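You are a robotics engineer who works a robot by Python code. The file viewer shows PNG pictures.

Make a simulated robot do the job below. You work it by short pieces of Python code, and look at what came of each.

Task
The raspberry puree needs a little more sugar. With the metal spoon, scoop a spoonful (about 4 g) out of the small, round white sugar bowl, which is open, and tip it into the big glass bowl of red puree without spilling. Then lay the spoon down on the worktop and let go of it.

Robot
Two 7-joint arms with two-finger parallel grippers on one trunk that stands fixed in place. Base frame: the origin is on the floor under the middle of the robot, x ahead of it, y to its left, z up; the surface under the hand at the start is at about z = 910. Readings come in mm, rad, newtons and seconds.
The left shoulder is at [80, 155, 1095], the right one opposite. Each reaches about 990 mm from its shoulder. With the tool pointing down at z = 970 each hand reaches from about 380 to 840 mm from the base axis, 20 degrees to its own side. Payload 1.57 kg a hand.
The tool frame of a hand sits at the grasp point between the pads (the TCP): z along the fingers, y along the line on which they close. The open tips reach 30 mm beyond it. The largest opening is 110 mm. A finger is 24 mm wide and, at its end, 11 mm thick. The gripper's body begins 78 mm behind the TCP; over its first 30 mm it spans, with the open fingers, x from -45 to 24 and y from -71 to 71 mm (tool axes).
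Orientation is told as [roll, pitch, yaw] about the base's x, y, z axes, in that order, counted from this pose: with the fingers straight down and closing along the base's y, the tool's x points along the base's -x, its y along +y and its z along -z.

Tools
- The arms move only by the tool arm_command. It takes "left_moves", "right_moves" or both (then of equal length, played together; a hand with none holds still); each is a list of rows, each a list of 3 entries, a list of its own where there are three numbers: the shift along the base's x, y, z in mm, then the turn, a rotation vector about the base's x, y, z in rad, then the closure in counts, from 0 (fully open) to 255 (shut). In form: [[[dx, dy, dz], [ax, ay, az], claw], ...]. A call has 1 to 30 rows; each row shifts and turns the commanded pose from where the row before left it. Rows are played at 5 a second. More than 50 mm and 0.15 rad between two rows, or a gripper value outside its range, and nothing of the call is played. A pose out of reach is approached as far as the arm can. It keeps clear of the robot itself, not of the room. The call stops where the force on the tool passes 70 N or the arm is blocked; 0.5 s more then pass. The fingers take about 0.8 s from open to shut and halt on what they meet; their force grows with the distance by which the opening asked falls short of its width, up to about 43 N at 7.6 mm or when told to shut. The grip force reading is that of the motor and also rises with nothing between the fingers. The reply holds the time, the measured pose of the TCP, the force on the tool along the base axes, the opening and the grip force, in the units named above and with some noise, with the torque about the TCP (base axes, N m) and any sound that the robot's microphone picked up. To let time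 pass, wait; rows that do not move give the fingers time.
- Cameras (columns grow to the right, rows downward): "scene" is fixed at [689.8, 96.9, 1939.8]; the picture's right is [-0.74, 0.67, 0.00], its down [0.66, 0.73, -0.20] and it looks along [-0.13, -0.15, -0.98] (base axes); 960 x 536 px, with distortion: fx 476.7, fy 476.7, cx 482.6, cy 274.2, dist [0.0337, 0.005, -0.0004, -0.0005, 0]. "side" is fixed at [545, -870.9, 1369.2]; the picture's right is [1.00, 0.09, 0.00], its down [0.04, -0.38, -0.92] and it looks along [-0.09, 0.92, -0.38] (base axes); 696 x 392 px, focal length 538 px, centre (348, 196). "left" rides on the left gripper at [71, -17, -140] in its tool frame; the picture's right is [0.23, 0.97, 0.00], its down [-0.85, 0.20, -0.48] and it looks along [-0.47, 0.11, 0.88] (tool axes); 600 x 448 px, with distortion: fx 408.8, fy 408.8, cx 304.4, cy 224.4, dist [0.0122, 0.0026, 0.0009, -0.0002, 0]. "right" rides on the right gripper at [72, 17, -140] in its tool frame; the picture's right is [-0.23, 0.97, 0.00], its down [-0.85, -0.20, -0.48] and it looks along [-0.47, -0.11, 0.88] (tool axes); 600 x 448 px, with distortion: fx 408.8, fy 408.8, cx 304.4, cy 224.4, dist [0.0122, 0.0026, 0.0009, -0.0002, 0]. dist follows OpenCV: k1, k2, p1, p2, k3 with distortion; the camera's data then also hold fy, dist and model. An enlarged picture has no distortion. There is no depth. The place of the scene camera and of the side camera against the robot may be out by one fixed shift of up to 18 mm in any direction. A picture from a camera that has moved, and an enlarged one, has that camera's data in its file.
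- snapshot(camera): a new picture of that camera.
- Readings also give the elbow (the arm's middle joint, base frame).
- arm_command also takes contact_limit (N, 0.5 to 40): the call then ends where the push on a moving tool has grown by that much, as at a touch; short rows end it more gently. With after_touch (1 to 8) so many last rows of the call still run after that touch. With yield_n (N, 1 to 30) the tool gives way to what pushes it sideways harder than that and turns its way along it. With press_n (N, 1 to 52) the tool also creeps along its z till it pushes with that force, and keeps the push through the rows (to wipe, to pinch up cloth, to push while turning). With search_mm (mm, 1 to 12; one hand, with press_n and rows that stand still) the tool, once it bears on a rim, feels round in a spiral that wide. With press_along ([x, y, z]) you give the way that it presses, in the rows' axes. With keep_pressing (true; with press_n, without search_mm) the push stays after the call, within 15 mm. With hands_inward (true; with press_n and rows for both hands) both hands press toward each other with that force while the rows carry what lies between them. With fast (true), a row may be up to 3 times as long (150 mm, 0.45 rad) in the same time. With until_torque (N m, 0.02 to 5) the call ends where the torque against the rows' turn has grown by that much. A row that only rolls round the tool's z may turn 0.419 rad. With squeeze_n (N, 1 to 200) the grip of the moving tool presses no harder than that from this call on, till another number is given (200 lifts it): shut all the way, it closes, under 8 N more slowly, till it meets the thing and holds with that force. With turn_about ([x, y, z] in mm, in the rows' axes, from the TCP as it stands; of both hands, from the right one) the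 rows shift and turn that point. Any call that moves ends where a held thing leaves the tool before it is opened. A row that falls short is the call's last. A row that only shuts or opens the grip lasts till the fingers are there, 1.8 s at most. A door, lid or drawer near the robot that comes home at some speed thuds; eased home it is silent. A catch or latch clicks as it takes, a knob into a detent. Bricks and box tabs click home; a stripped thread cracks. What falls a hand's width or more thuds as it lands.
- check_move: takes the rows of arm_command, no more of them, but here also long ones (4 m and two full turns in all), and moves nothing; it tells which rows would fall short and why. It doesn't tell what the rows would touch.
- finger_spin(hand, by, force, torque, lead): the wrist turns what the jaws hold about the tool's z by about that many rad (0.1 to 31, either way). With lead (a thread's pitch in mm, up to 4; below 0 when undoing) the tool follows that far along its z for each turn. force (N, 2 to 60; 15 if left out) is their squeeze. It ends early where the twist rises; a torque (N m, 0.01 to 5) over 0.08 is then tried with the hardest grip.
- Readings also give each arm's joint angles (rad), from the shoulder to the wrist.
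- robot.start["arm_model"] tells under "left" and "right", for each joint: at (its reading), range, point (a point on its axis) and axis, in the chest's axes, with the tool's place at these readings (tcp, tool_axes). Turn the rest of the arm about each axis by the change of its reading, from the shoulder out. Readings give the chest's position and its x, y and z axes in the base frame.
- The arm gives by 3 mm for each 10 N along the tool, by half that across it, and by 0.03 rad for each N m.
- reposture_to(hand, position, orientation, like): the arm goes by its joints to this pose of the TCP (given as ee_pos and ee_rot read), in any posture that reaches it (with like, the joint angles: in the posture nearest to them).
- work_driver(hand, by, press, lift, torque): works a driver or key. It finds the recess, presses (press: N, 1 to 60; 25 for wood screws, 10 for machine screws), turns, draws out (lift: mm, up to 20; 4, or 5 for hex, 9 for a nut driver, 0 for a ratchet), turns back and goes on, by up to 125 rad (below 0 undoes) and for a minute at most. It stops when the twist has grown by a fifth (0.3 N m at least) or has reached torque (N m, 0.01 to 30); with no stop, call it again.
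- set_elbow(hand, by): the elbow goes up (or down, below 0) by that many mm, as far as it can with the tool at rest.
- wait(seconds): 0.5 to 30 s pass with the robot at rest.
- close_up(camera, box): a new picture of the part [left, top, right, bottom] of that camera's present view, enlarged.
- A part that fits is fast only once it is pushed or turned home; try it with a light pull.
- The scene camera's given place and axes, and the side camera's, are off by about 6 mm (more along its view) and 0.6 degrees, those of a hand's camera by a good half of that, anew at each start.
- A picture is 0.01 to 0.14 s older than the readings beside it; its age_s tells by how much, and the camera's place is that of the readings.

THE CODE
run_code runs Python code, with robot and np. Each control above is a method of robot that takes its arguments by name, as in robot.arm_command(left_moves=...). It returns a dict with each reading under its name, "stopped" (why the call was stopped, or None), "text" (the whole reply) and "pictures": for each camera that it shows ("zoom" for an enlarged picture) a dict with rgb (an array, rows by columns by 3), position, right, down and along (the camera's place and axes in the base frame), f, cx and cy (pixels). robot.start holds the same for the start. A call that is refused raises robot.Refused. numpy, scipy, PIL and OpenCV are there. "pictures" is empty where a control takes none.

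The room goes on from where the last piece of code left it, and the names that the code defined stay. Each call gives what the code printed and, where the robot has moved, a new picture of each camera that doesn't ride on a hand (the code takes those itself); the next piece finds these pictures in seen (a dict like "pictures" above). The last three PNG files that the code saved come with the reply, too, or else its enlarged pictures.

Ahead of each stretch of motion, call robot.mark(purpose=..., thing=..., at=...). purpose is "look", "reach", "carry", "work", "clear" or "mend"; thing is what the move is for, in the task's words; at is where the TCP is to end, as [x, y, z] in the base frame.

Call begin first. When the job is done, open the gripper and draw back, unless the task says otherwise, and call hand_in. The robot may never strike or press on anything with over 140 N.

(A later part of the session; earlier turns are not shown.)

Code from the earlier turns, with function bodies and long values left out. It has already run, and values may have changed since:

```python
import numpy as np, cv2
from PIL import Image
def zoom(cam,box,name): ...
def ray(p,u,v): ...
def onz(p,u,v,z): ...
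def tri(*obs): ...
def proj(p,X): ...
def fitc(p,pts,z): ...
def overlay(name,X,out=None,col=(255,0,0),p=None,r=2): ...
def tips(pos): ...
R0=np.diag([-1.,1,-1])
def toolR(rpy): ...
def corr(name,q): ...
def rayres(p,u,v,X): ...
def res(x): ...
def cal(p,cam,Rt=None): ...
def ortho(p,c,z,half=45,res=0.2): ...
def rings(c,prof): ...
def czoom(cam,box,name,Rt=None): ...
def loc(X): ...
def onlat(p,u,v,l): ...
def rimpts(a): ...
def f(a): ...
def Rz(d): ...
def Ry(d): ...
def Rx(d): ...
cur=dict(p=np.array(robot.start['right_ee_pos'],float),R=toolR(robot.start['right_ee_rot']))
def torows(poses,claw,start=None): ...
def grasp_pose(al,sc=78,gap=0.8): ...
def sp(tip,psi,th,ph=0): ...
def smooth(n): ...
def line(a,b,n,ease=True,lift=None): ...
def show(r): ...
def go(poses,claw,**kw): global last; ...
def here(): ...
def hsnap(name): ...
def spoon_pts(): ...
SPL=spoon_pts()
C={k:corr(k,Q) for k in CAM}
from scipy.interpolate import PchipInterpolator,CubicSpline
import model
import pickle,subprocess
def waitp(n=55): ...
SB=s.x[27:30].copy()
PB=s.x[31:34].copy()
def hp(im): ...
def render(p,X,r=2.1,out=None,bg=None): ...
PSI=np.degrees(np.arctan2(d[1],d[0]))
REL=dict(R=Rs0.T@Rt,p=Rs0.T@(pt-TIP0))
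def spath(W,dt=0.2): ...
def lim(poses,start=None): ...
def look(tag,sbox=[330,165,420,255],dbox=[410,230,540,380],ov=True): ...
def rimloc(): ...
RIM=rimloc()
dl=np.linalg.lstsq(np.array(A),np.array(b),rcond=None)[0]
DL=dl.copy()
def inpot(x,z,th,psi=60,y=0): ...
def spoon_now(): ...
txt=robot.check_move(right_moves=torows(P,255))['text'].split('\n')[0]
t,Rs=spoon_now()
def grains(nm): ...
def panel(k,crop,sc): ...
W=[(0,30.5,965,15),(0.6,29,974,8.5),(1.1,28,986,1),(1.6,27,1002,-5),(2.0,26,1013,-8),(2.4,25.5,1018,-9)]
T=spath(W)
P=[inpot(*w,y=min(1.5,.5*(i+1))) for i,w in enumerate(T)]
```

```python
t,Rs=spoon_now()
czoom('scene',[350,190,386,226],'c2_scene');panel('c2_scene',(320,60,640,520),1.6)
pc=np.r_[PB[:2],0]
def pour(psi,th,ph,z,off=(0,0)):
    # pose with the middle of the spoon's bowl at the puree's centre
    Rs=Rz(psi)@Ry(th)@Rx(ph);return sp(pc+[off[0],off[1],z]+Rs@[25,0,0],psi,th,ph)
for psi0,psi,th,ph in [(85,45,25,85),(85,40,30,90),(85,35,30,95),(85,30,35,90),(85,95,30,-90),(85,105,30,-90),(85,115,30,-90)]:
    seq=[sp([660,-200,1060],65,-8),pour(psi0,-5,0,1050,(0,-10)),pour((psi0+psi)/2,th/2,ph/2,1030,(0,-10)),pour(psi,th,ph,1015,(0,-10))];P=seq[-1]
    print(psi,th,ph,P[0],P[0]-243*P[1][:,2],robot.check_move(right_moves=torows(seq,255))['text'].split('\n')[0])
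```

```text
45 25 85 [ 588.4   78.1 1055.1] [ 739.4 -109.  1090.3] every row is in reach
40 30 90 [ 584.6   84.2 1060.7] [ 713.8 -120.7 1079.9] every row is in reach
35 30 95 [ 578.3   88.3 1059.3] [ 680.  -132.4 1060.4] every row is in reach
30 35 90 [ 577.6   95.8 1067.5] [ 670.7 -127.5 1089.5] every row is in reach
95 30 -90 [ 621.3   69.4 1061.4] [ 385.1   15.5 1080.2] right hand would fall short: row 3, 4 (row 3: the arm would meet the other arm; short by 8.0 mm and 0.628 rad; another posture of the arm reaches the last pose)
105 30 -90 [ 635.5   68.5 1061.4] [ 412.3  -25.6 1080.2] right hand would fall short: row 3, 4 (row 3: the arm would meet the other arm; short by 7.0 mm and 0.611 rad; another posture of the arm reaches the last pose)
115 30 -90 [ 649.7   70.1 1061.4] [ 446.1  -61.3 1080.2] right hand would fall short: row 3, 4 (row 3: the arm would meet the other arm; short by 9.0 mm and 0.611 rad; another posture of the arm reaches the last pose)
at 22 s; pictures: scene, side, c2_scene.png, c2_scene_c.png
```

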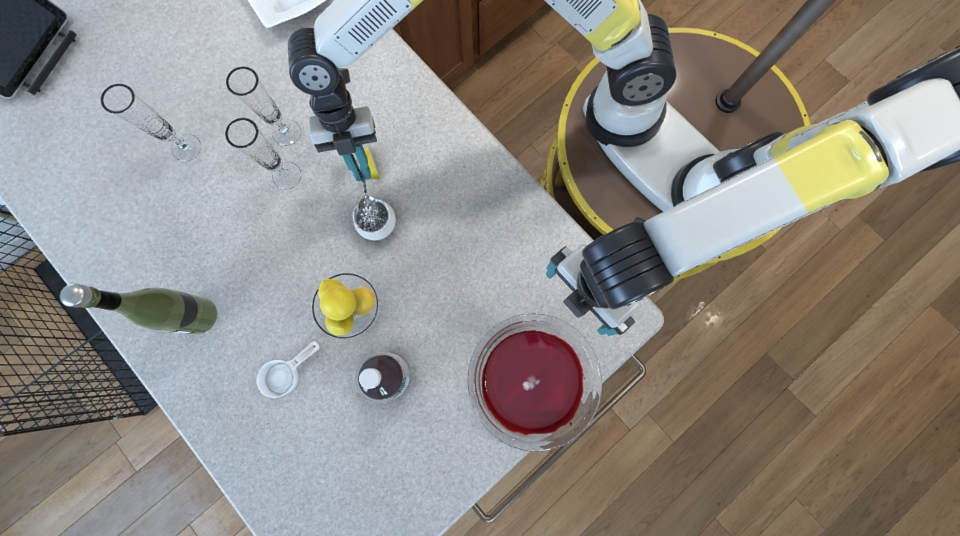

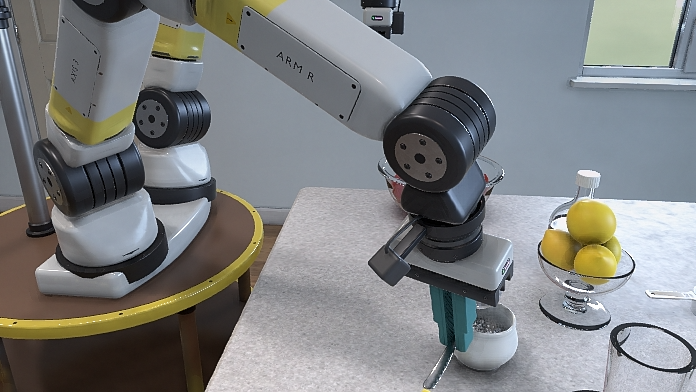

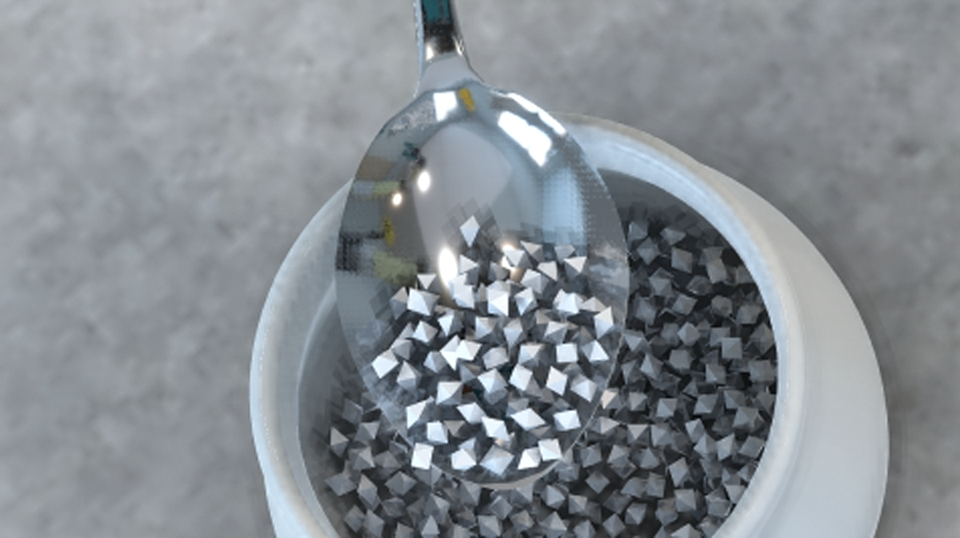

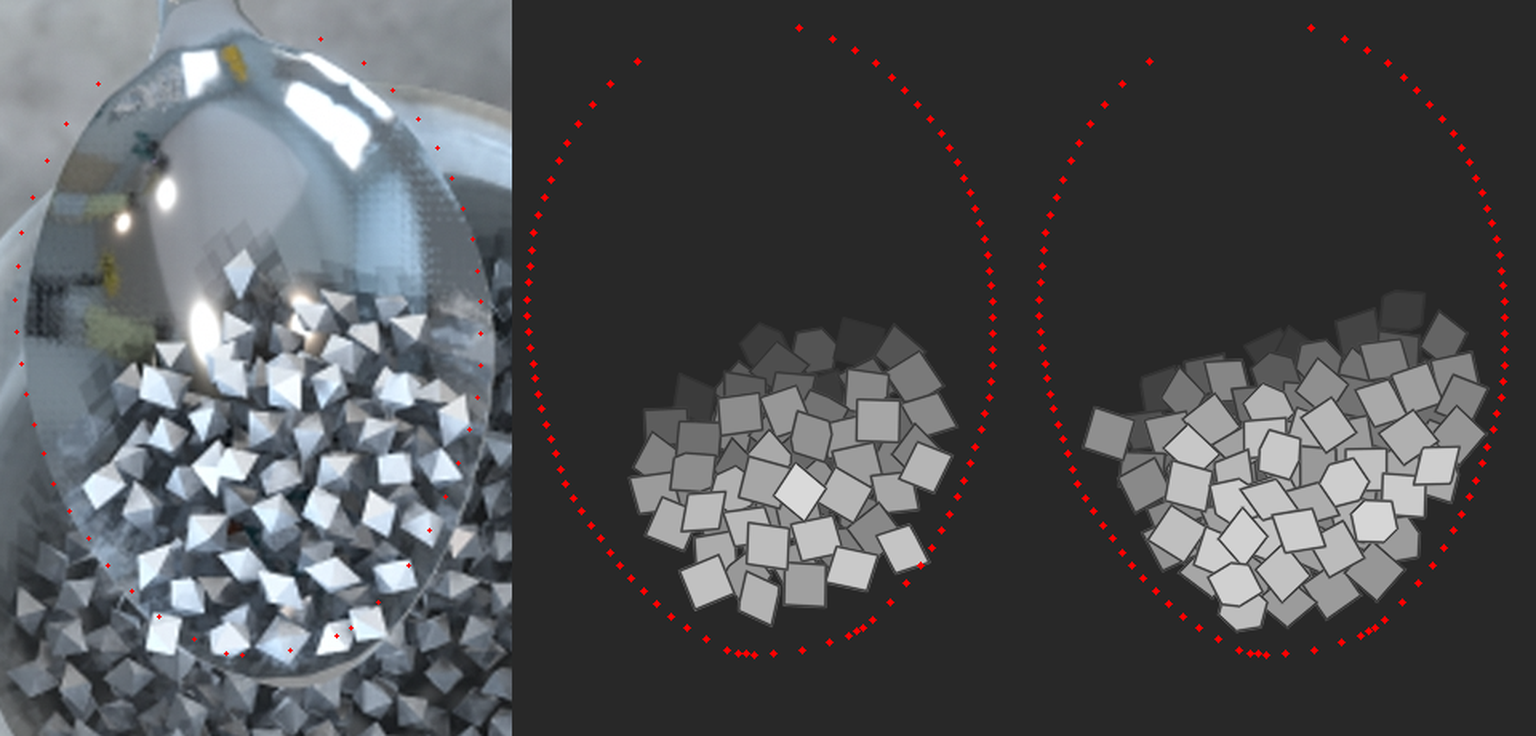

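```python
from scipy.spatial import cKDTree
def box(lo,hi,st=8):
    g=[np.linspace(a,b,max(2,int((b-a)/st)+1)) for a,b in zip(lo,hi)];return np.stack(np.meshgrid(*g),-1).reshape(-1,3)
def cyl(a,b,r,st=10):
    a,b=np.array(a,float),np.array(b,float);d=(b-a)/np.linalg.norm(b-a);u=np.cross(d,[.3,.5,.81]);u/=np.linalg.norm(u);v=np.cross(d,u)
    an=np.linspace(0,2*np.pi,24);return np.vstack([a+(b-a)*t+r*(np.outer(np.cos(an),u)+np.outer(np.sin(an),v)) for t in np.linspace(0,1,int(np.linalg.norm(b-a)/st)+2)])
def sph(c,r):
    v=np.random.default_rng(0).normal(size=(500,3));return np.array(c)+r*v/np.linalg.norm(v,axis=1)[:,None]
def hand(op,cy):return np.vstack([box([-12,op/2,-78],[12,op/2+16,30]),box([-12,-op/2-16,-78],[12,-op/2,30]),box([-26,-71,-130],[26,71,-78]),box([-55,-20,-150],[-20,20,-85]),box([55,cy-22,-165],[100,cy+22,-125]),cyl([0,0,-130],[0,0,-243],42),sph([0,0,-243],70)])
HR=hand(8,17);lp=np.array(last['left_ee_pos']);LH=np.vstack([lp+hand(110,-17)@R0.T,cyl(lp+[0,0,243],last['left_elbow'],55)])
OB={'left':LH,'lemons':np.vstack([cyl([812,-192,912],[812,-192,1040],68),sph([811,-189,1058],33)]),'bottle':np.vstack([cyl([849,-39,912],[849,-39,1030],50),cyl([849,-39,1030],[849,-39,1082],20)]),
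'puree':np.vstack([cyl([*PB[:2],1000],[*PB[:2],1008],127),cyl([*PB[:2],960],[*PB[:2],1008],113)]),'pot':cyl([*SB[:2],912],[*SB[:2],980],42),'flute':cyl([740,-534,912],[740,-534,1116],30)}
OT={k:cKDTree(v) for k,v in OB.items()};SH=np.array([80,-155,1095.])
def elbow(w,sw=0):
    d=w-SH;L=np.linalg.norm(d);d/=L;a=(394**2-350**2+L*L)/(2*L);u=np.array([0,-np.sin(sw),np.cos(sw)]);u=u-d*(u@d);u/=np.linalg.norm(u);return SH+a*d+np.sqrt(max(394**2-a*a,0))*u
def clr(P,sw=0.1):
    out={k:1e9 for k in OT};out['table']=1e9
    for p,R in P:
        w=p-243*R[:,2];Rs=R@REL['R'].T
        X=np.vstack([p+HR@R.T,cyl(w,elbow(w,sw),48),p-Rs@REL['p']+np.vstack([SPL,model.SP[::30]])@Rs.T])
        for k,T_ in OT.items():out[k]=min(out[k],T_.query(X)[0].min())
        out['table']=min(out['table'],X[:,2].min()-912)
    return {k:int(v) for k,v in out.items()}
print(last['right_elbow'],elbow(cur['p']-243*cur['R'][:,2],0.))
for psi0,psi,th,ph in [(95,125,30,-90),(100,130,30,-90),(100,135,30,-90),(105,140,35,-90),(95,135,40,-85)]:
    off=(5,-15)
    S=[pour(psi0+(psi-psi0)*u,-5+(th+5)*u,ph*u,1042-30*u,off) for u in np.linspace(0,1,7)];P=S[-1]
    print(psi0,psi,th,ph,P[0],clr(S),robot.check_move(right_moves=torows([sp([660,-200,1060],70,-8)]+S,255))['text'].split('\n')[0])
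```

```text
[269.6, -341.0, 1386.9] [ 302.9 -288.  1391.4]
95 125 30 -90 [ 668.4   69.1 1058.4] {'left': 0, 'lemons': 129, 'bottle': 101, 'puree': 13, 'pot': 179, 'flute': 401, 'table': 78} right hand would fall short: row 4, 5, 6, 7, 8 (row 4: the arm would meet the other arm; short by 2.0 mm and 0.105 rad; another posture of the arm reaches the last pose)
100 130 30 -90 [ 674.9   72.  1058.4] {'left': 0, 'lemons': 115, 'bottle': 93, 'puree': 13, 'pot': 159, 'flute': 383, 'table': 78} right hand would fall short: row 5, 6, 7, 8 (row 5: the arm would meet the other arm; short by 4.0 mm and 0.314 rad; another posture of the arm reaches the last pose)
100 135 30 -90 [ 681.2   75.5 1058.4] {'left': 0, 'lemons': 102, 'bottle': 88, 'puree': 13, 'pot': 140, 'flute': 364, 'table': 78} right hand would fall short: row 5, 6 (row 5: the arm would meet the other arm; short by 3.0 mm and 0.209 rad; another posture of the arm reaches the last pose)
105 140 35 -90 [ 683.8   82.2 1065.1] {'left': 1, 'lemons': 105, 'bottle': 87, 'puree': 13, 'pot': 133, 'flute': 352, 'table': 80} every row is in reach
95 135 40 -85 [ 673.9   82.8 1072.8] {'left': 0, 'lemons': 144, 'bottle': 101, 'puree': 13, 'pot': 181, 'flute': 390, 'table': 80} right hand would fall short: row 4, 5, 6, 7, 8 (row 4: the arm would meet the other arm; short by 3.0 mm and 0.105 rad; another posture of the arm reaches the last pose)
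at 22 s; pictures: scene, side
```

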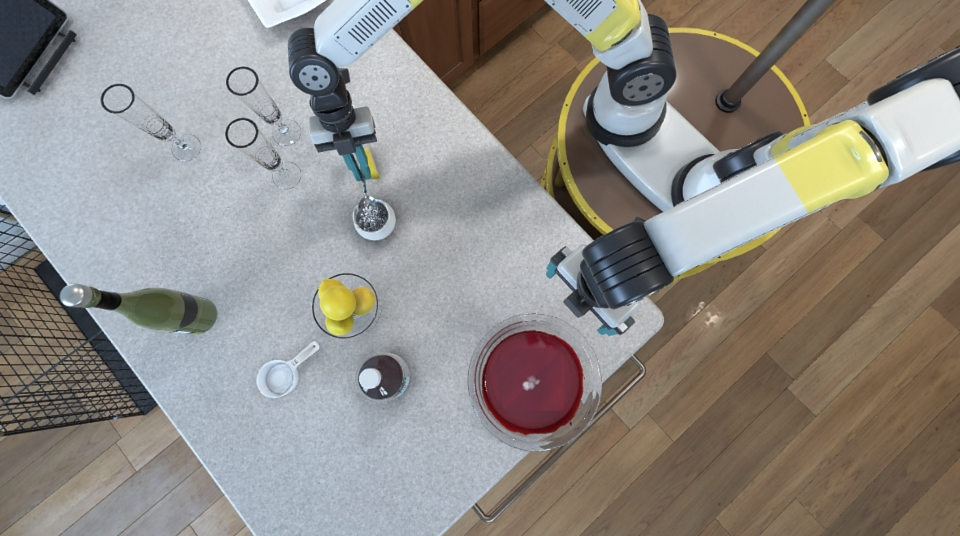

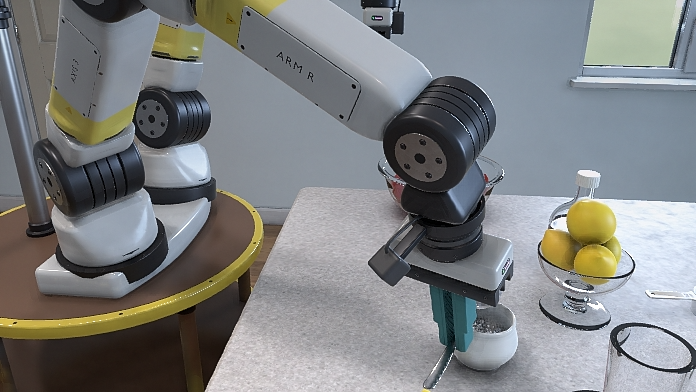

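```python
LS=np.array([-25,175,0.])
OT['left']=cKDTree(np.vstack([lp+LS+hand(110,-17)@R0.T,cyl(lp+LS+[0,0,243],[160,250,1476],55)]))
t0=cur['p']-(cur['R']@REL['R'].T)@REL['p']
off=(0,-10)
def tipof(P):return P[0]-(P[1]@REL['R'].T)@REL['p']
over=pour(95,-5,0,1050,off);t1=tipof(over);print(t0,t1)
N=24;u=np.arange(1,N+1)/N;u=u-np.sin(2*np.pi*u)/(2*np.pi)*.85
CARRY=[sp(np.r_[t0[:2]+(t1-t0)[:2]*a,t0[2]+(t1[2]+6-t0[2])*min(1,a*3.2)**.8*(1)-6*max(0,(a-.8)/.2)],60+35*a,-9+4*a) for a in u]
print(lim(CARRY),clr(CARRY));print(np.array([tipof(p)[2] for p in CARRY]))
ul=np.diff(np.r_[0,smooth(14),np.ones(N-14)]);LROWS=[[(LS*a).tolist(),[0,0,0],0] for a in ul]
print(robot.check_move(right_moves=torows(CARRY,255),left_moves=LROWS)['text'].split('\n')[0])
for psi,th,ph in [(110,30,-90),(120,30,-90),(125,35,-95),(120,40,-90)]:
    S=[pour(95+(psi-95)*a,-5+(th+5)*a,ph*a,1050-40*(1-(1-a)**1.8),off) for a in np.linspace(0,1,11)]
    ang=[int(np.degrees(np.arccos((lambda w:(w-elbow(w,.2))/350)(p-243*R[:,2])@R[:,2]))) for p,R in S]
    print(psi,th,ph,clr(S),ang,robot.check_move(right_moves=torows([CARRY[11]]+S,255),left_moves=[[LS.tolist(),[0,0,0],0]]+[[[0,0,0],[0,0,0],0]]*11)['text'].split('\n')[0])
```

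```text
[ 673.9 -283.7 1016.3] [ 631.3  175.1 1052.2]
(24, np.float64(34.2), np.float64(0.047)) {'left': 169, 'lemons': 71, 'bottle': 128, 'puree': 21, 'pot': 23, 'flute': 82, 'table': 66}
[1018.3 1020.2 1022.6 1025.9 1030.1 1035.1 1041.  1047.5 1054.6 1058.2 1058.2 1058.2 1058.2 1058.2 1058.2 1058.2 1057.  1055.6 1054.5 1053.7 1053.1
 1052.6 1052.4 1052.2]
every row is in reach
110 30 -90 {'left': 107, 'lemons': 164, 'bottle': 125, 'puree': 11, 'pot': 220, 'flute': 439, 'table': 76} [70, 58, 47, 35, 25, 18, 20, 29, 41, 53, 63] every row is in reach
120 30 -90 {'left': 116, 'lemons': 152, 'bottle': 110, 'puree': 13, 'pot': 196, 'flute': 417, 'table': 76} [70, 58, 47, 35, 23, 14, 14, 24, 37, 49, 59] every row is in reach
125 35 -95 {'left': 115, 'lemons': 137, 'bottle': 110, 'puree': 10, 'pot': 175, 'flute': 404, 'table': 78} [70, 58, 46, 34, 21, 12, 15, 27, 40, 52, 62] every row is in reach
120 40 -90 {'left': 100, 'lemons': 163, 'bottle': 120, 'puree': 18, 'pot': 226, 'flute': 433, 'table': 78} [70, 59, 48, 37, 27, 19, 18, 25, 36, 47, 56] every row is in reach
at 22 s; pictures: scene, side
```

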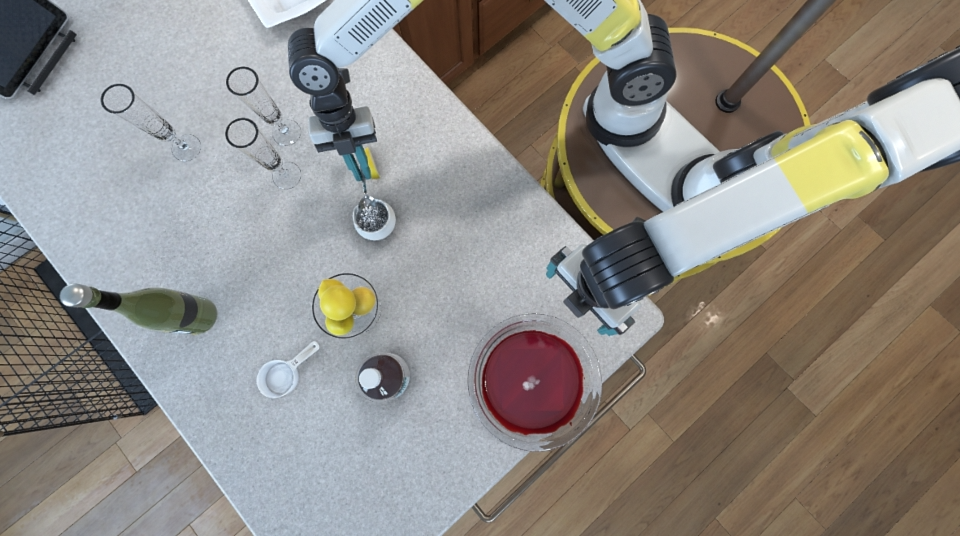

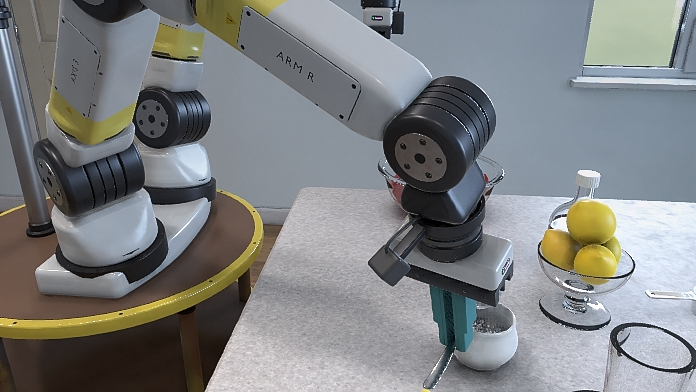

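```python
def pourpath(psi0,psi,th,ph,U,z0=1050,z1=1008):
    return [pour(psi0+(psi-psi0)*a,-5+(th+5)*(1-(1-a)**1.8),ph*a**1.3,z0-(z0-z1)*(1-(1-a)**2),off) for a in U]
for psi0,psi,th,ph in [(80,80,40,-85),(85,90,42,-85),(85,95,45,-85),(90,100,45,-85)]:
    S=pourpath(psi0,psi,th,ph,np.linspace(0,1,11))
    ang=[int(np.degrees(np.arccos((lambda w:(w-elbow(w,.2))/350)(p-243*R[:,2])@R[:,2]))) for p,R in S]
    print(psi0,psi,th,ph,S[-1][0],S[-1][0]-243*S[-1][1][:,2],clr(S),ang,robot.check_move(right_moves=torows([CARRY[11]]+S,255),left_moves=[[LS.tolist(),[0,0,0],0]]+[[[0,0,0],[0,0,0],0]]*11)['text'].split('\n')[0])
```

```text
80 80 40 -85 [ 602.7   85.4 1068.8] [ 364.4  111.4 1109. ] {'left': 0, 'lemons': 190, 'bottle': 159, 'puree': 21, 'pot': 266, 'flute': 455, 'table': 76} [62, 64, 64, 63, 62, 61, 60, 59, 60, 63, 69] right hand would fall short: row 8, 9, 10, 11 (row 8: the arm would meet the other arm; short by 2.0 mm and 0.105 rad; another posture of the arm reaches the last pose)
85 90 42 -85 [ 614.4   83.2 1071.2] [ 375.3   68.8 1111.9] {'left': 0, 'lemons': 187, 'bottle': 151, 'puree': 21, 'pot': 262, 'flute': 447, 'table': 75} [65, 65, 64, 62, 59, 56, 54, 52, 53, 56, 64] every row is in reach
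85 95 45 -85 [ 620.    85.2 1074.6] [ 382.9   52.2 1116. ] {'left': 0, 'lemons': 187, 'bottle': 151, 'puree': 21, 'pot': 262, 'flute': 447, 'table': 75} [65, 66, 65, 63, 60, 57, 53, 51, 51, 54, 61] every row is in reach
90 100 45 -85 [ 625.7   84.3 1074.6] [ 392.4   30.7 1116. ] {'left': 0, 'lemons': 179, 'bottle': 141, 'puree': 21, 'pot': 261, 'flute': 442, 'table': 75} [67, 67, 64, 61, 57, 52, 49, 46, 46, 50, 58] every row is in reach
at 22 s; pictures: scene, side
```

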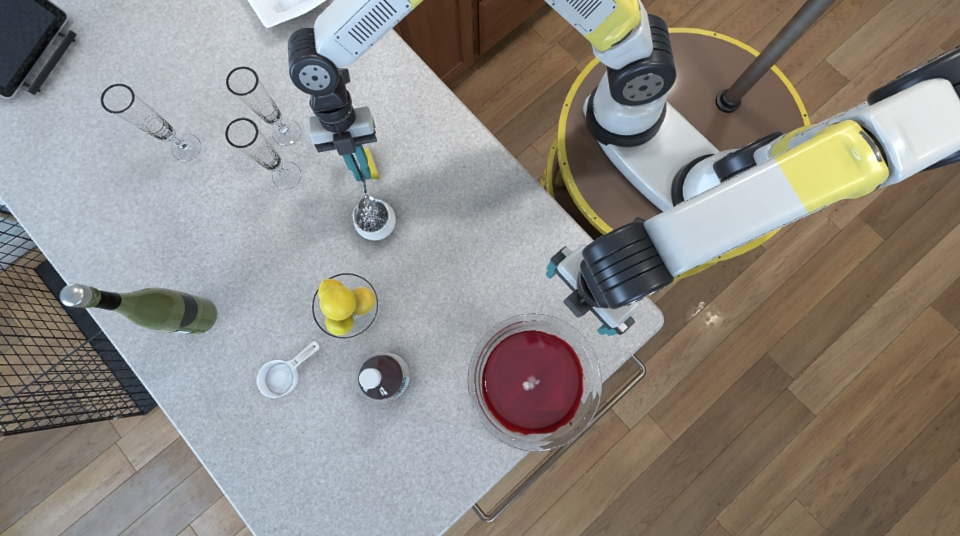

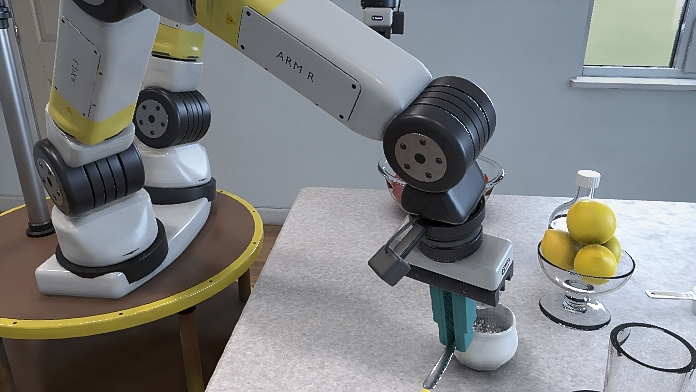

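```python
LS=np.array([-45,255,0.])
OT['left']=cKDTree(np.vstack([lp+LS+hand(110,-17)@R0.T,cyl(lp+LS+[0,0,243],[150,280,1476],55)]))
over=pour(90,-5,0,1050,off);t1=tipof(over)
N=26;u=np.arange(1,N+1)/N;u=u-np.sin(2*np.pi*u)/(2*np.pi)*.9
zz=PchipInterpolator([0,.08,.2,.45,.75,1],[t0[2],t0[2]+14,1044,1057,1057,t1[2]])
CARRY=[sp(np.r_[t0[:2]+(t1-t0)[:2]*a,zz(a)],60+30*a,-9+4*a) for a in u]
c1=clr(CARRY);S=pourpath(90,102,40,-85,np.linspace(0,1,11));c2=clr(S);print(lim(CARRY),c1,c2)
ul=np.diff(np.r_[0,smooth(16),np.ones(N-16)]);LROWS=[[(LS*a).tolist(),[0,0,0],0] for a in ul]
a1=robot.check_move(right_moves=torows(CARRY,255),left_moves=LROWS)['text'].split('\n')[0]
a2=robot.check_move(right_moves=torows([CARRY[12]]+S,255),left_moves=[[LS.tolist(),[0,0,0],0]]+[[[0,0,0],[0,0,0],0]]*11)['text'].split('\n')[0];print(a1,a2)
assert 'every row' in a1 and 'every row' in a2 and c2['left']>50 and min(c1.values())>15
robot.mark(purpose='carry',thing='spoonful of sugar to the glass bowl of puree',at=CARRY[-1][0].round().tolist())
go(CARRY,255,left_moves=LROWS)
czoom('scene',[465,312,605,452],'d_scene');czoom('side',[370,110,520,225],'d_side');t,Rs=spoon_now();uv=proj(cal(robot.start['pictures']['scene'],'scene'),t-25*Rs[:,0])[0].astype(int)
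czoom('scene',[int(uv[0]-22),int(uv[1]-22),int(uv[0]+22),int(uv[1]+22)],'d2_scene')
```

```text
(26, np.float64(32.4), np.float64(0.038)) {'left': 220, 'lemons': 70, 'bottle': 137, 'puree': 21, 'pot': 23, 'flute': 82, 'table': 65} {'left': 98, 'lemons': 178, 'bottle': 141, 'puree': 21, 'pot': 261, 'flute': 442, 'table': 76}
every row is in reach every row is in reach
stopped None t 28.2 pos [634.5, 57.6, 1061.3] rot [0.001, -0.247, 1.573] F [0.1, -0.4, 0.2] T [-0.02, 0.0, -0.01] open 7.8 38.7 q [-0.058, 0.63, 0.408, 1.445, -0.178, 1.079, -1.101]
at 28 s; pictures: scene, side, d_scene.png, d_side.png, d2_scene.png
```

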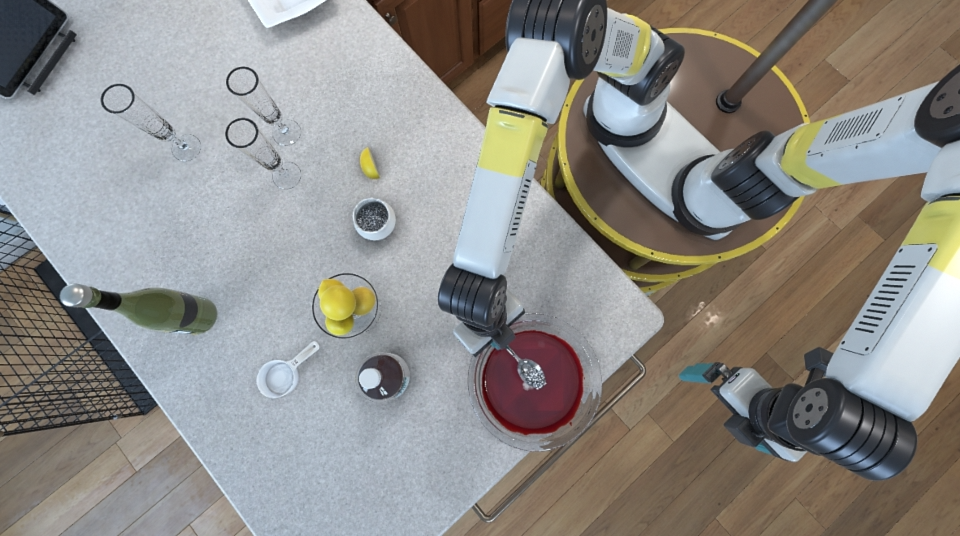

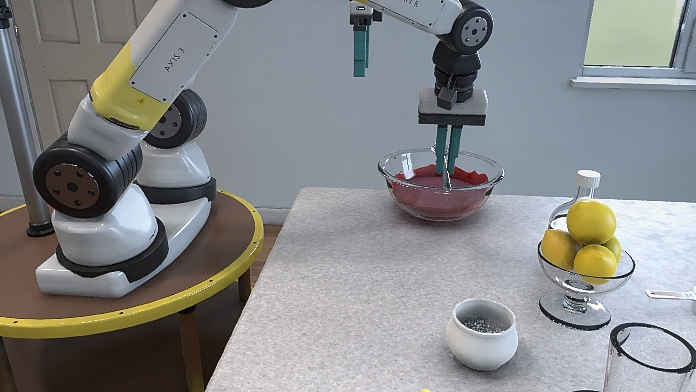

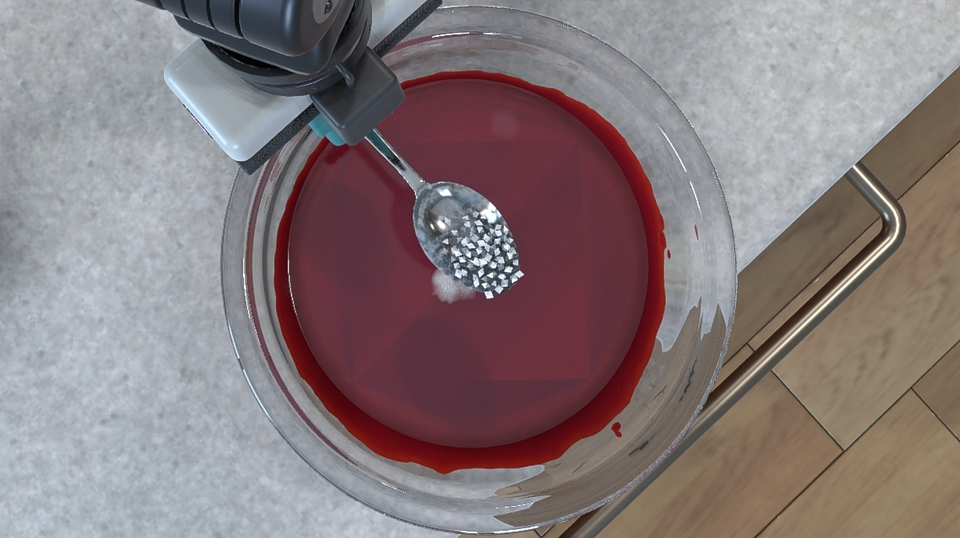

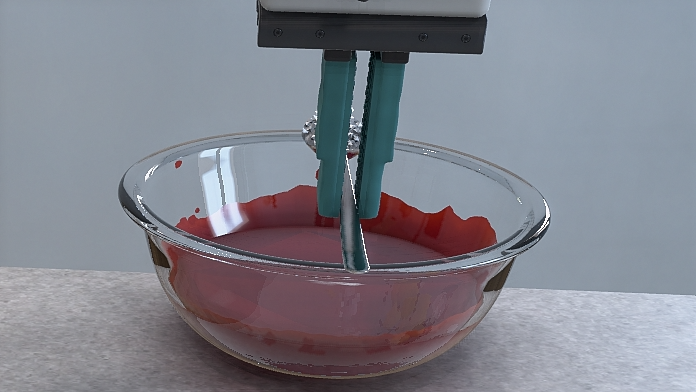

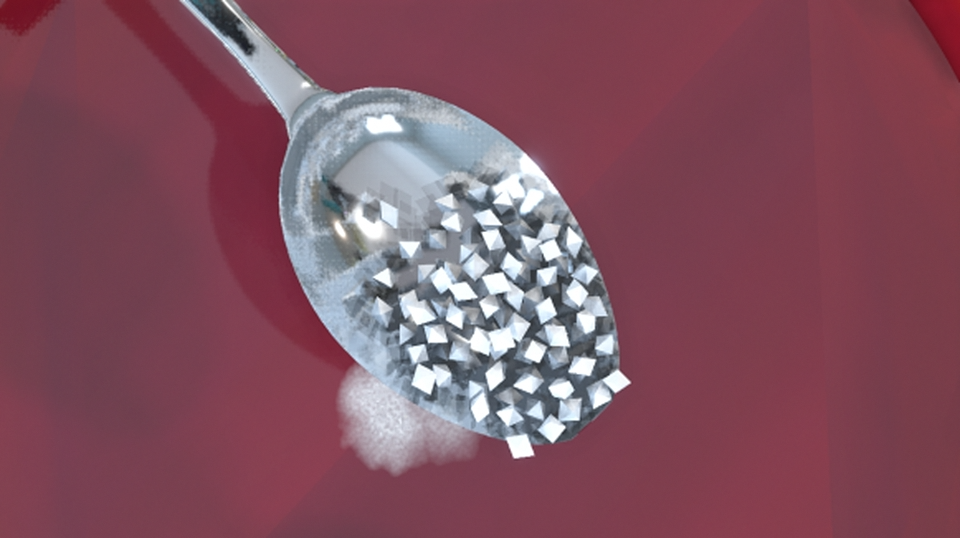

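```python
U=PchipInterpolator([0,.12,.5,.88,1],[0,.05,.44,.93,1])(np.arange(1,19)/18)
P=pourpath(90,102,40,-85,U);P+=[P[-1]]*2;print(lim(P),clr(P))
txt=robot.check_move(right_moves=torows(P,255))['text'].split('\n')[0];print(txt);assert 'every row' in txt
robot.mark(purpose='work',thing='tip the sugar into the puree',at=P[-1][0].round().tolist())
go(P,255)
czoom('scene',[465,312,605,452],'e_scene');czoom('side',[370,110,520,225],'e_side');czoom('scene',[505,350,561,406],'e2_scene')
```

```text
(20, np.float64(3.2), np.float64(0.156)) {'left': 97, 'lemons': 178, 'bottle': 143, 'puree': 22, 'pot': 261, 'flute': 447, 'table': 76}
every row is in reach
Traceback (most recent call last):
  File "code36", line 5, in <module>
    go(P,255)
    ~~^^^^^^^
  File "code14", line 11, in go
    r=robot.arm_command(right_moves=torows(poses,claw),**kw);last=r
Refused: row 12 steps farther than a row can; nothing moved
at 28 s; pictures: scene, side
```

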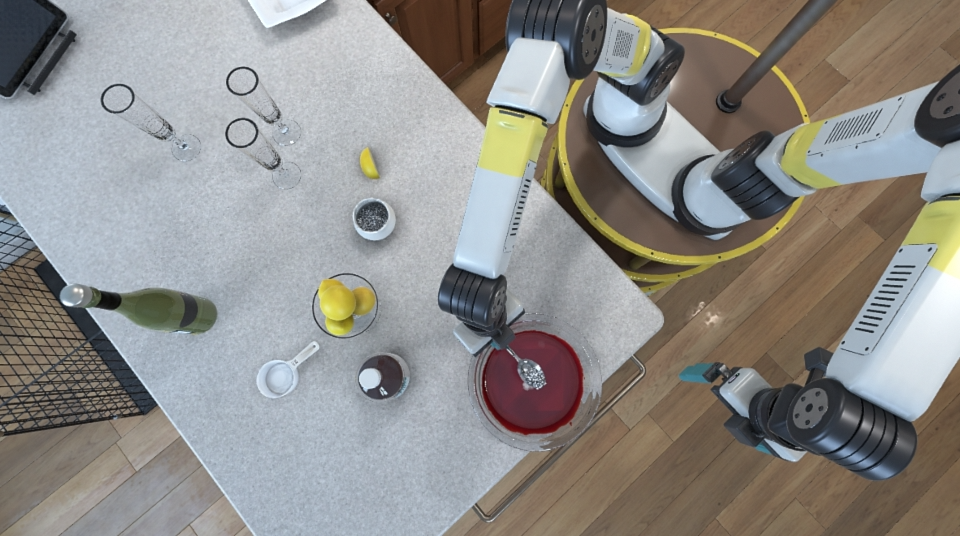

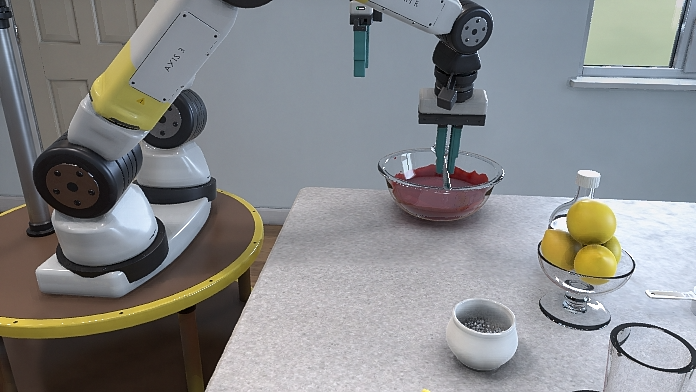

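```python
U=PchipInterpolator([0,.12,.5,.88,1],[0,.06,.48,.93,1])(np.arange(1,22)/21)
P=pourpath(90,102,40,-85,U);P+=[P[-1]]*2;print(lim(P));assert lim(P)[2]<.148
robot.mark(purpose='work',thing='tip the sugar into the puree',at=P[-1][0].round().tolist())
go(P,255)
czoom('scene',[465,312,605,452],'e_scene');czoom('side',[370,110,520,225],'e_side');czoom('scene',[505,350,561,406],'e2_scene')
```

```text
(23, np.float64(2.9), np.float64(0.122))
stopped None t 32.9 pos [627.8, 79.3, 1068.5] rot [-1.35, 0.684, 1.981] F [0.6, -1.1, 0.9] T [-0.01, -0.06, 0.01] open 7.7 38.2 q [-0.298, 0.553, 0.225, 2.353, -2.85, 1.159, 0.531]
at 33 s; pictures: scene, side, e_scene.png, e_side.png, e2_scene.png
```

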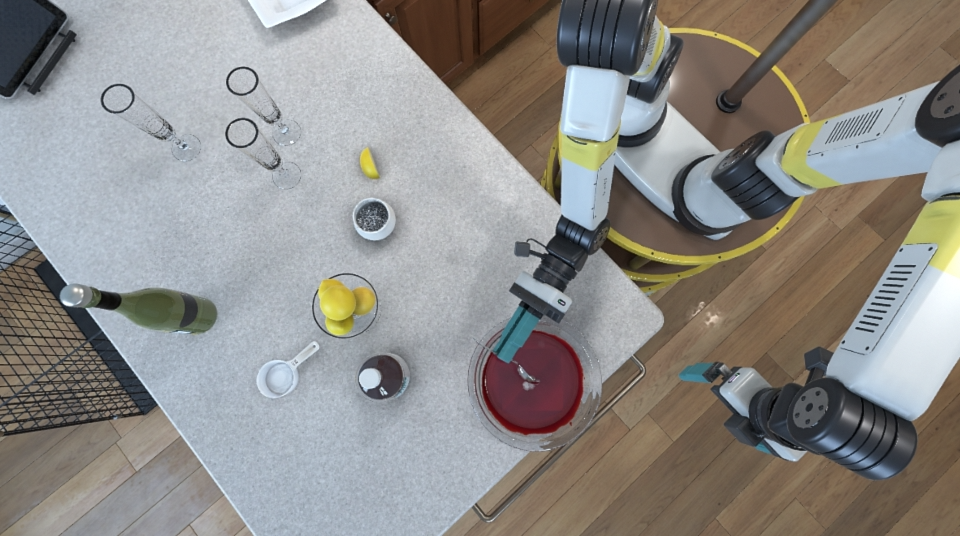

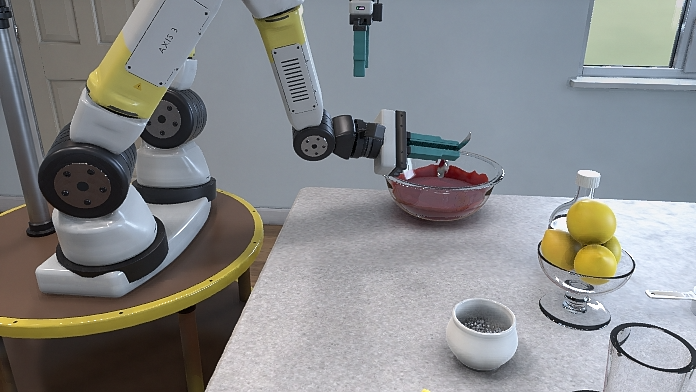

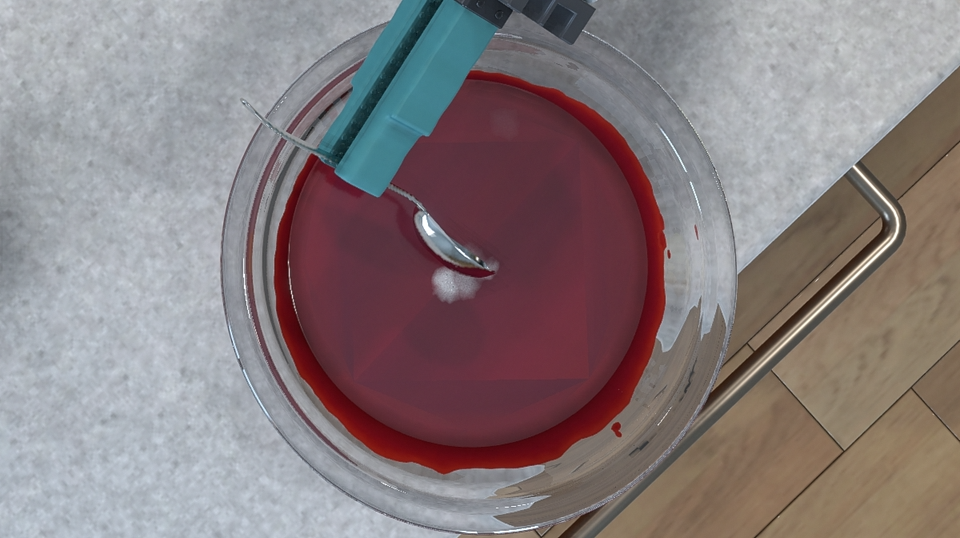

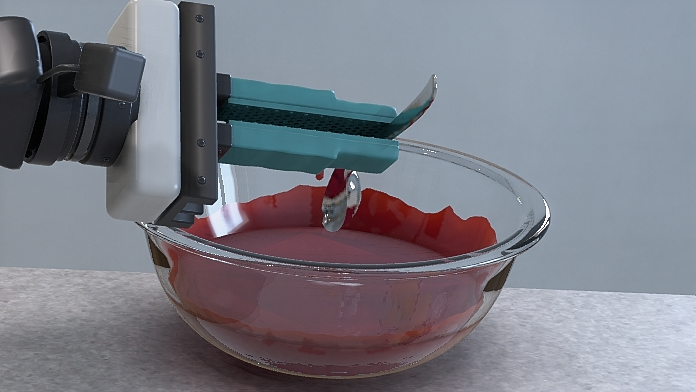

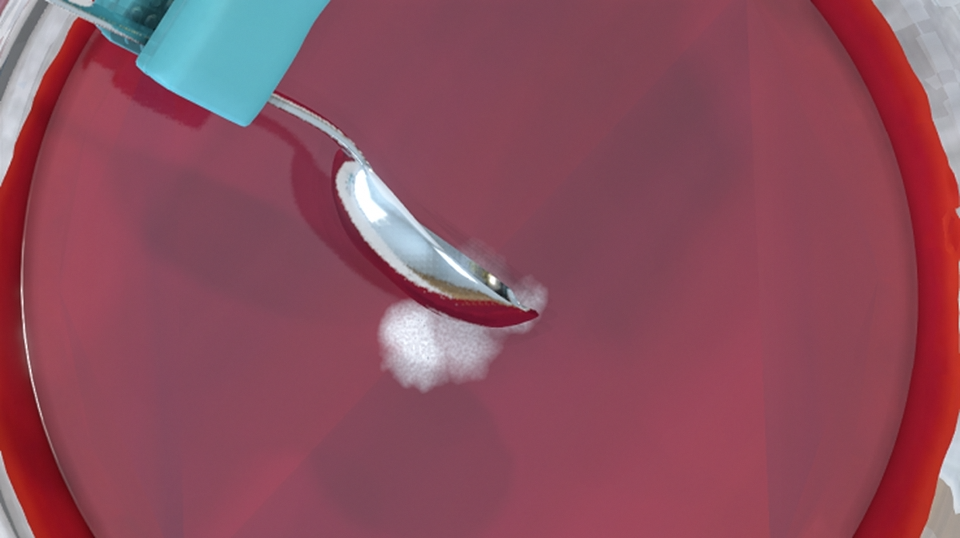

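```python
def bp(x,y,z,psi,th,ph):
    Rs=Rz(psi)@Ry(th)@Rx(ph);return sp(np.array([x,y,z])+Rs@[25,0,0],psi,th,ph)
TIPF=np.array([474,-44,925.8]);bc=TIPF-25*Rz(PSI)[:,0]
W=[(0,PB[0],PB[1]-10,1008,102,40,-85),(0.2,PB[0],PB[1]-11,1010,101.6,39.8,-82),(1.0,628,136,1032,96,37,-54),(1.8,610,88,1050,87,27,-25),(2.6,558,14,1042,72,12,-5),(3.4,486,-44,990,56,2,0),(4.0,bc[0]+1,bc[1]+1,944,PSI+.2,0,0),(4.2,bc[0],bc[1],936,PSI,0,0)]
P=[bp(*w) for w in spath(W)];c=clr(P);print(lim(P),c)
print([int(np.degrees(np.arccos((lambda w:(w-elbow(w,.2))/350)(p-243*R[:,2])@R[:,2]))) for p,R in P])
PF=sp(TIPF,PSI,0)
txt=robot.check_move(right_moves=torows(P+[PF],255))['text'].split('\n')[0];print(txt,PF[0])
assert 'every row' in txt and lim(P)[1]<49 and lim(P)[2]<.148 and c['puree']>15
robot.mark(purpose='carry',thing='metal spoon back to the worktop',at=PF[0].round().tolist())
go(P,255)
go(line(here(),(PF[0]+[0,0,-.3],PF[1]),4,ease=False),255,contact_limit=2.5)
hsnap('h6');czoom('side',[250,218,370,308],'f_side2');czoom('scene',[470,160,580,270],'f_scene2')
```

```text
(21, np.float64(35.4), np.float64(0.163)) {'left': 103, 'lemons': 188, 'bottle': 160, 'puree': 26, 'pot': 199, 'flute': 401, 'table': 11}
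[55, 50, 45, 43, 45, 49, 53, 58, 62, 65, 66, 66, 64, 61, 56, 50, 45, 40, 35, 32, 30]
every row is in reach [ 399.7 -134.5  945. ]
Traceback (most recent call last):
  File "code38", line 9, in <module>
    assert 'every row' in txt and lim(P)[1]<49 and lim(P)[2]<.148 and c['puree']>15
           ^^^^^^^^^^^^^^^^^^^^^^^^^^^^^^^^^^^^^^^^^^^^^^^^^^^^^^^^^^^^^^^^^^^^^^^^
AssertionError
at 33 s; pictures: scene, side
```

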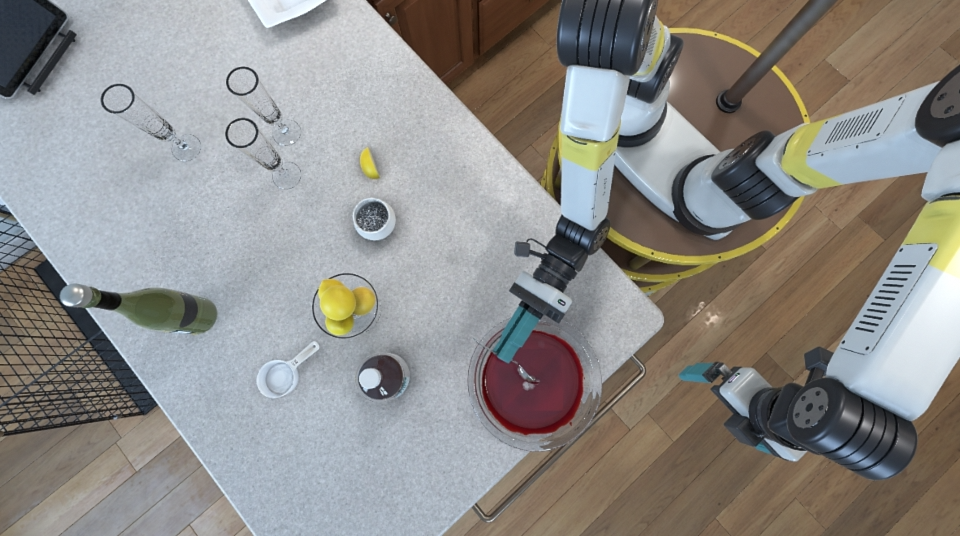

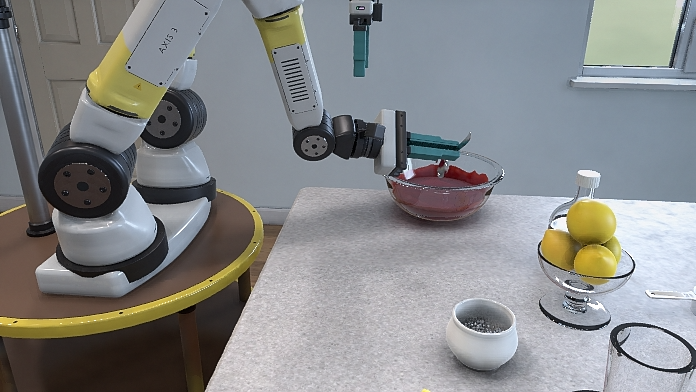

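```python
P=[bp(*w) for w in spath(W,4.2/25)];print(lim(P));assert lim(P)[2]<.148
robot.mark(purpose='carry',thing='metal spoon back to the worktop',at=PF[0].round().tolist())
r=go(P,255)
if not r['stopped']: go(line(here(),(PF[0]+[0,0,-.3],PF[1]),4,ease=False),255,contact_limit=2.5)
hsnap('h6');czoom('side',[250,218,370,308],'f_side2');czoom('scene',[470,160,580,270],'f_scene2')
```

```text
(25, np.float64(30.0), np.float64(0.138))
stopped None t 38.2 pos [400.0, -133.3, 953.7] rot [0.001, -0.154, 0.884] F [0.3, 0.5, -0.6] T [-0.03, 0.02, -0.03] open 7.7 38.1 q [0.145, 0.131, 0.182, 2.496, -0.162, 0.426, -0.712]
stopped None t 39.3 pos [398.8, -133.8, 945.4] rot [0.002, -0.155, 0.885] F [0.0, -0.3, 0.4] T [0.02, -0.02, 0.02] open 7.7 38.6 q [0.141, 0.157, 0.173, 2.506, -0.18, 0.389, -0.702]
at 39 s; pictures: scene, side, h6.png, f_side2.png, f_scene2.png
```

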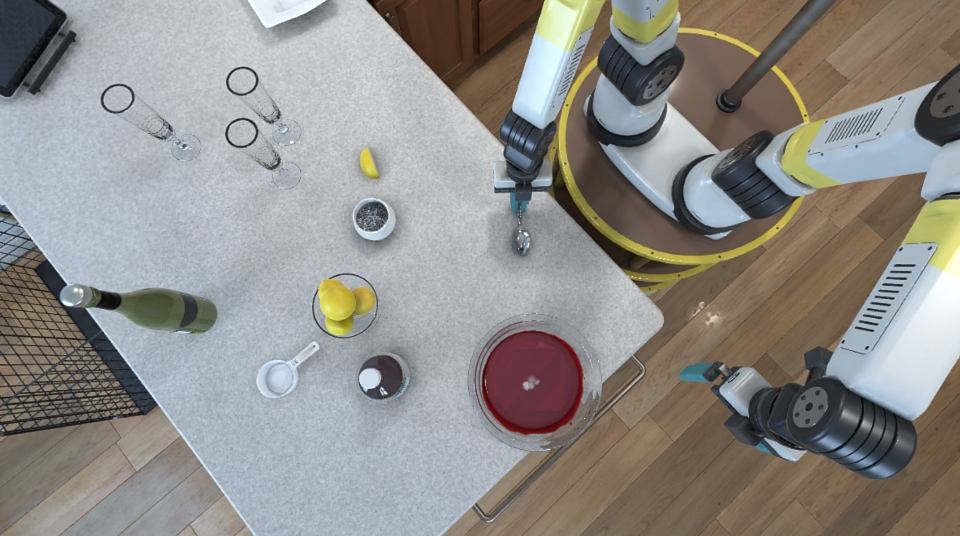

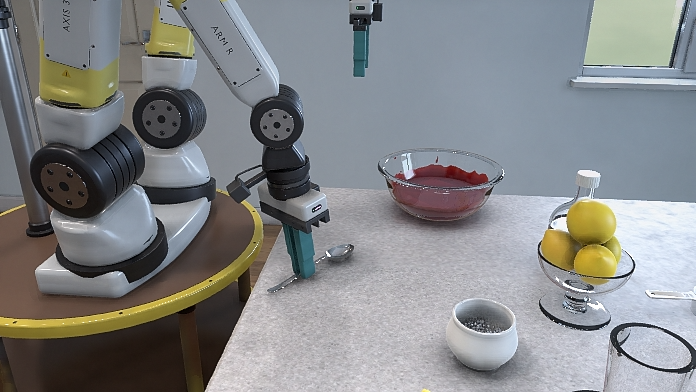

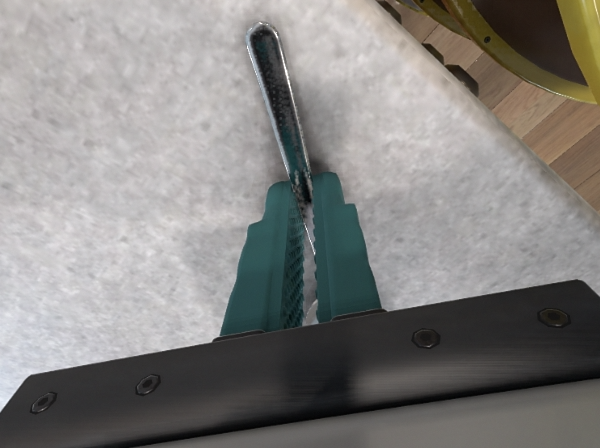

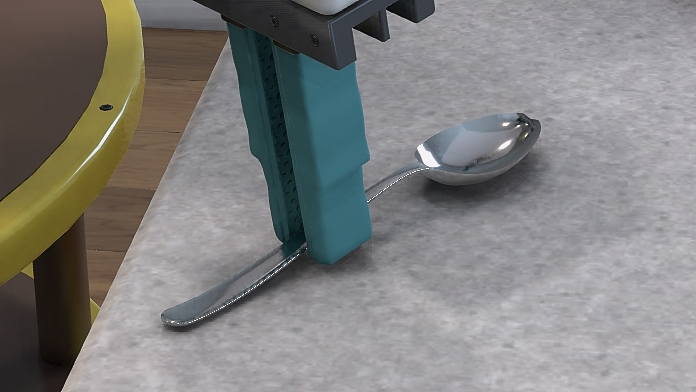

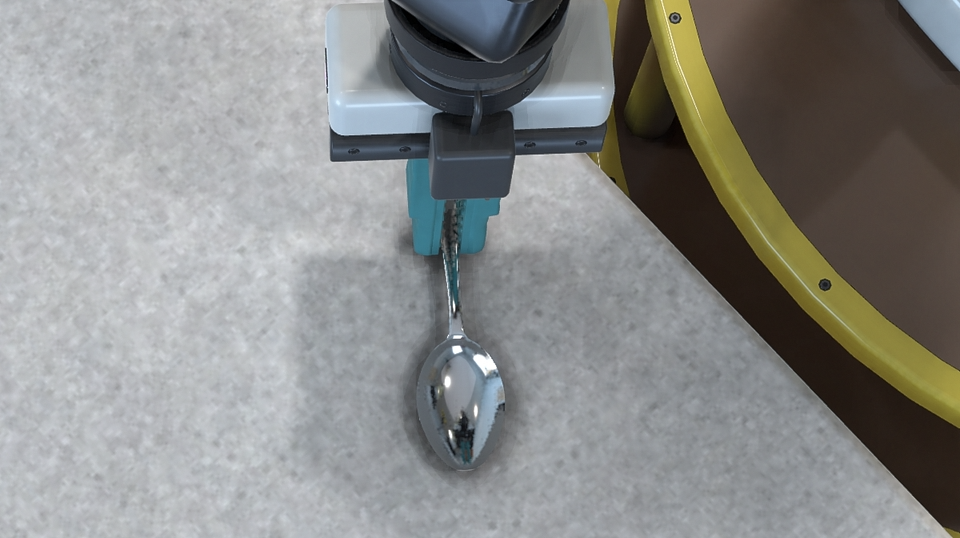

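```python
a=here();b=(a[0]+[15,-35,150],Rz(PSI-10)@R0)
up=line(a,b,7);up=[(np.r_[a[0][:2]+(p[:2]-a[0][:2])*min(1,max(0,(p[2]-a[0][2]-20)/130)),p[2]],R) for p,R in up]
P=[a]*4+up;cl=[215,180,150,130,110,80,50,20,0,0,0]
txt=robot.check_move(right_moves=torows(P,cl))['text'].split('\n')[0];print(txt,lim(P));assert 'every row' in txt
robot.mark(purpose='clear',thing='metal spoon',at=b[0].round().tolist())
go(P,cl)
czoom('scene',[330,170,560,330],'g1');czoom('scene',[430,290,640,470],'g2');czoom('side',[240,200,540,385],'g3')
```

```text
every row is in reach (11, np.float64(32.9), np.float64(0.051))
stopped None t 44.0 pos [416.9, -168.8, 1093.9] rot [0.002, -0.003, 0.706] F [0.0, 0.3, 0.0] T [-0.01, 0.0, 0.03] open 110.4 0.1 q [0.11, -0.052, 0.176, 2.18, -0.173, 1.026, -0.55]
at 44 s; pictures: scene, side, g1.png, g2.png, g3.png
```

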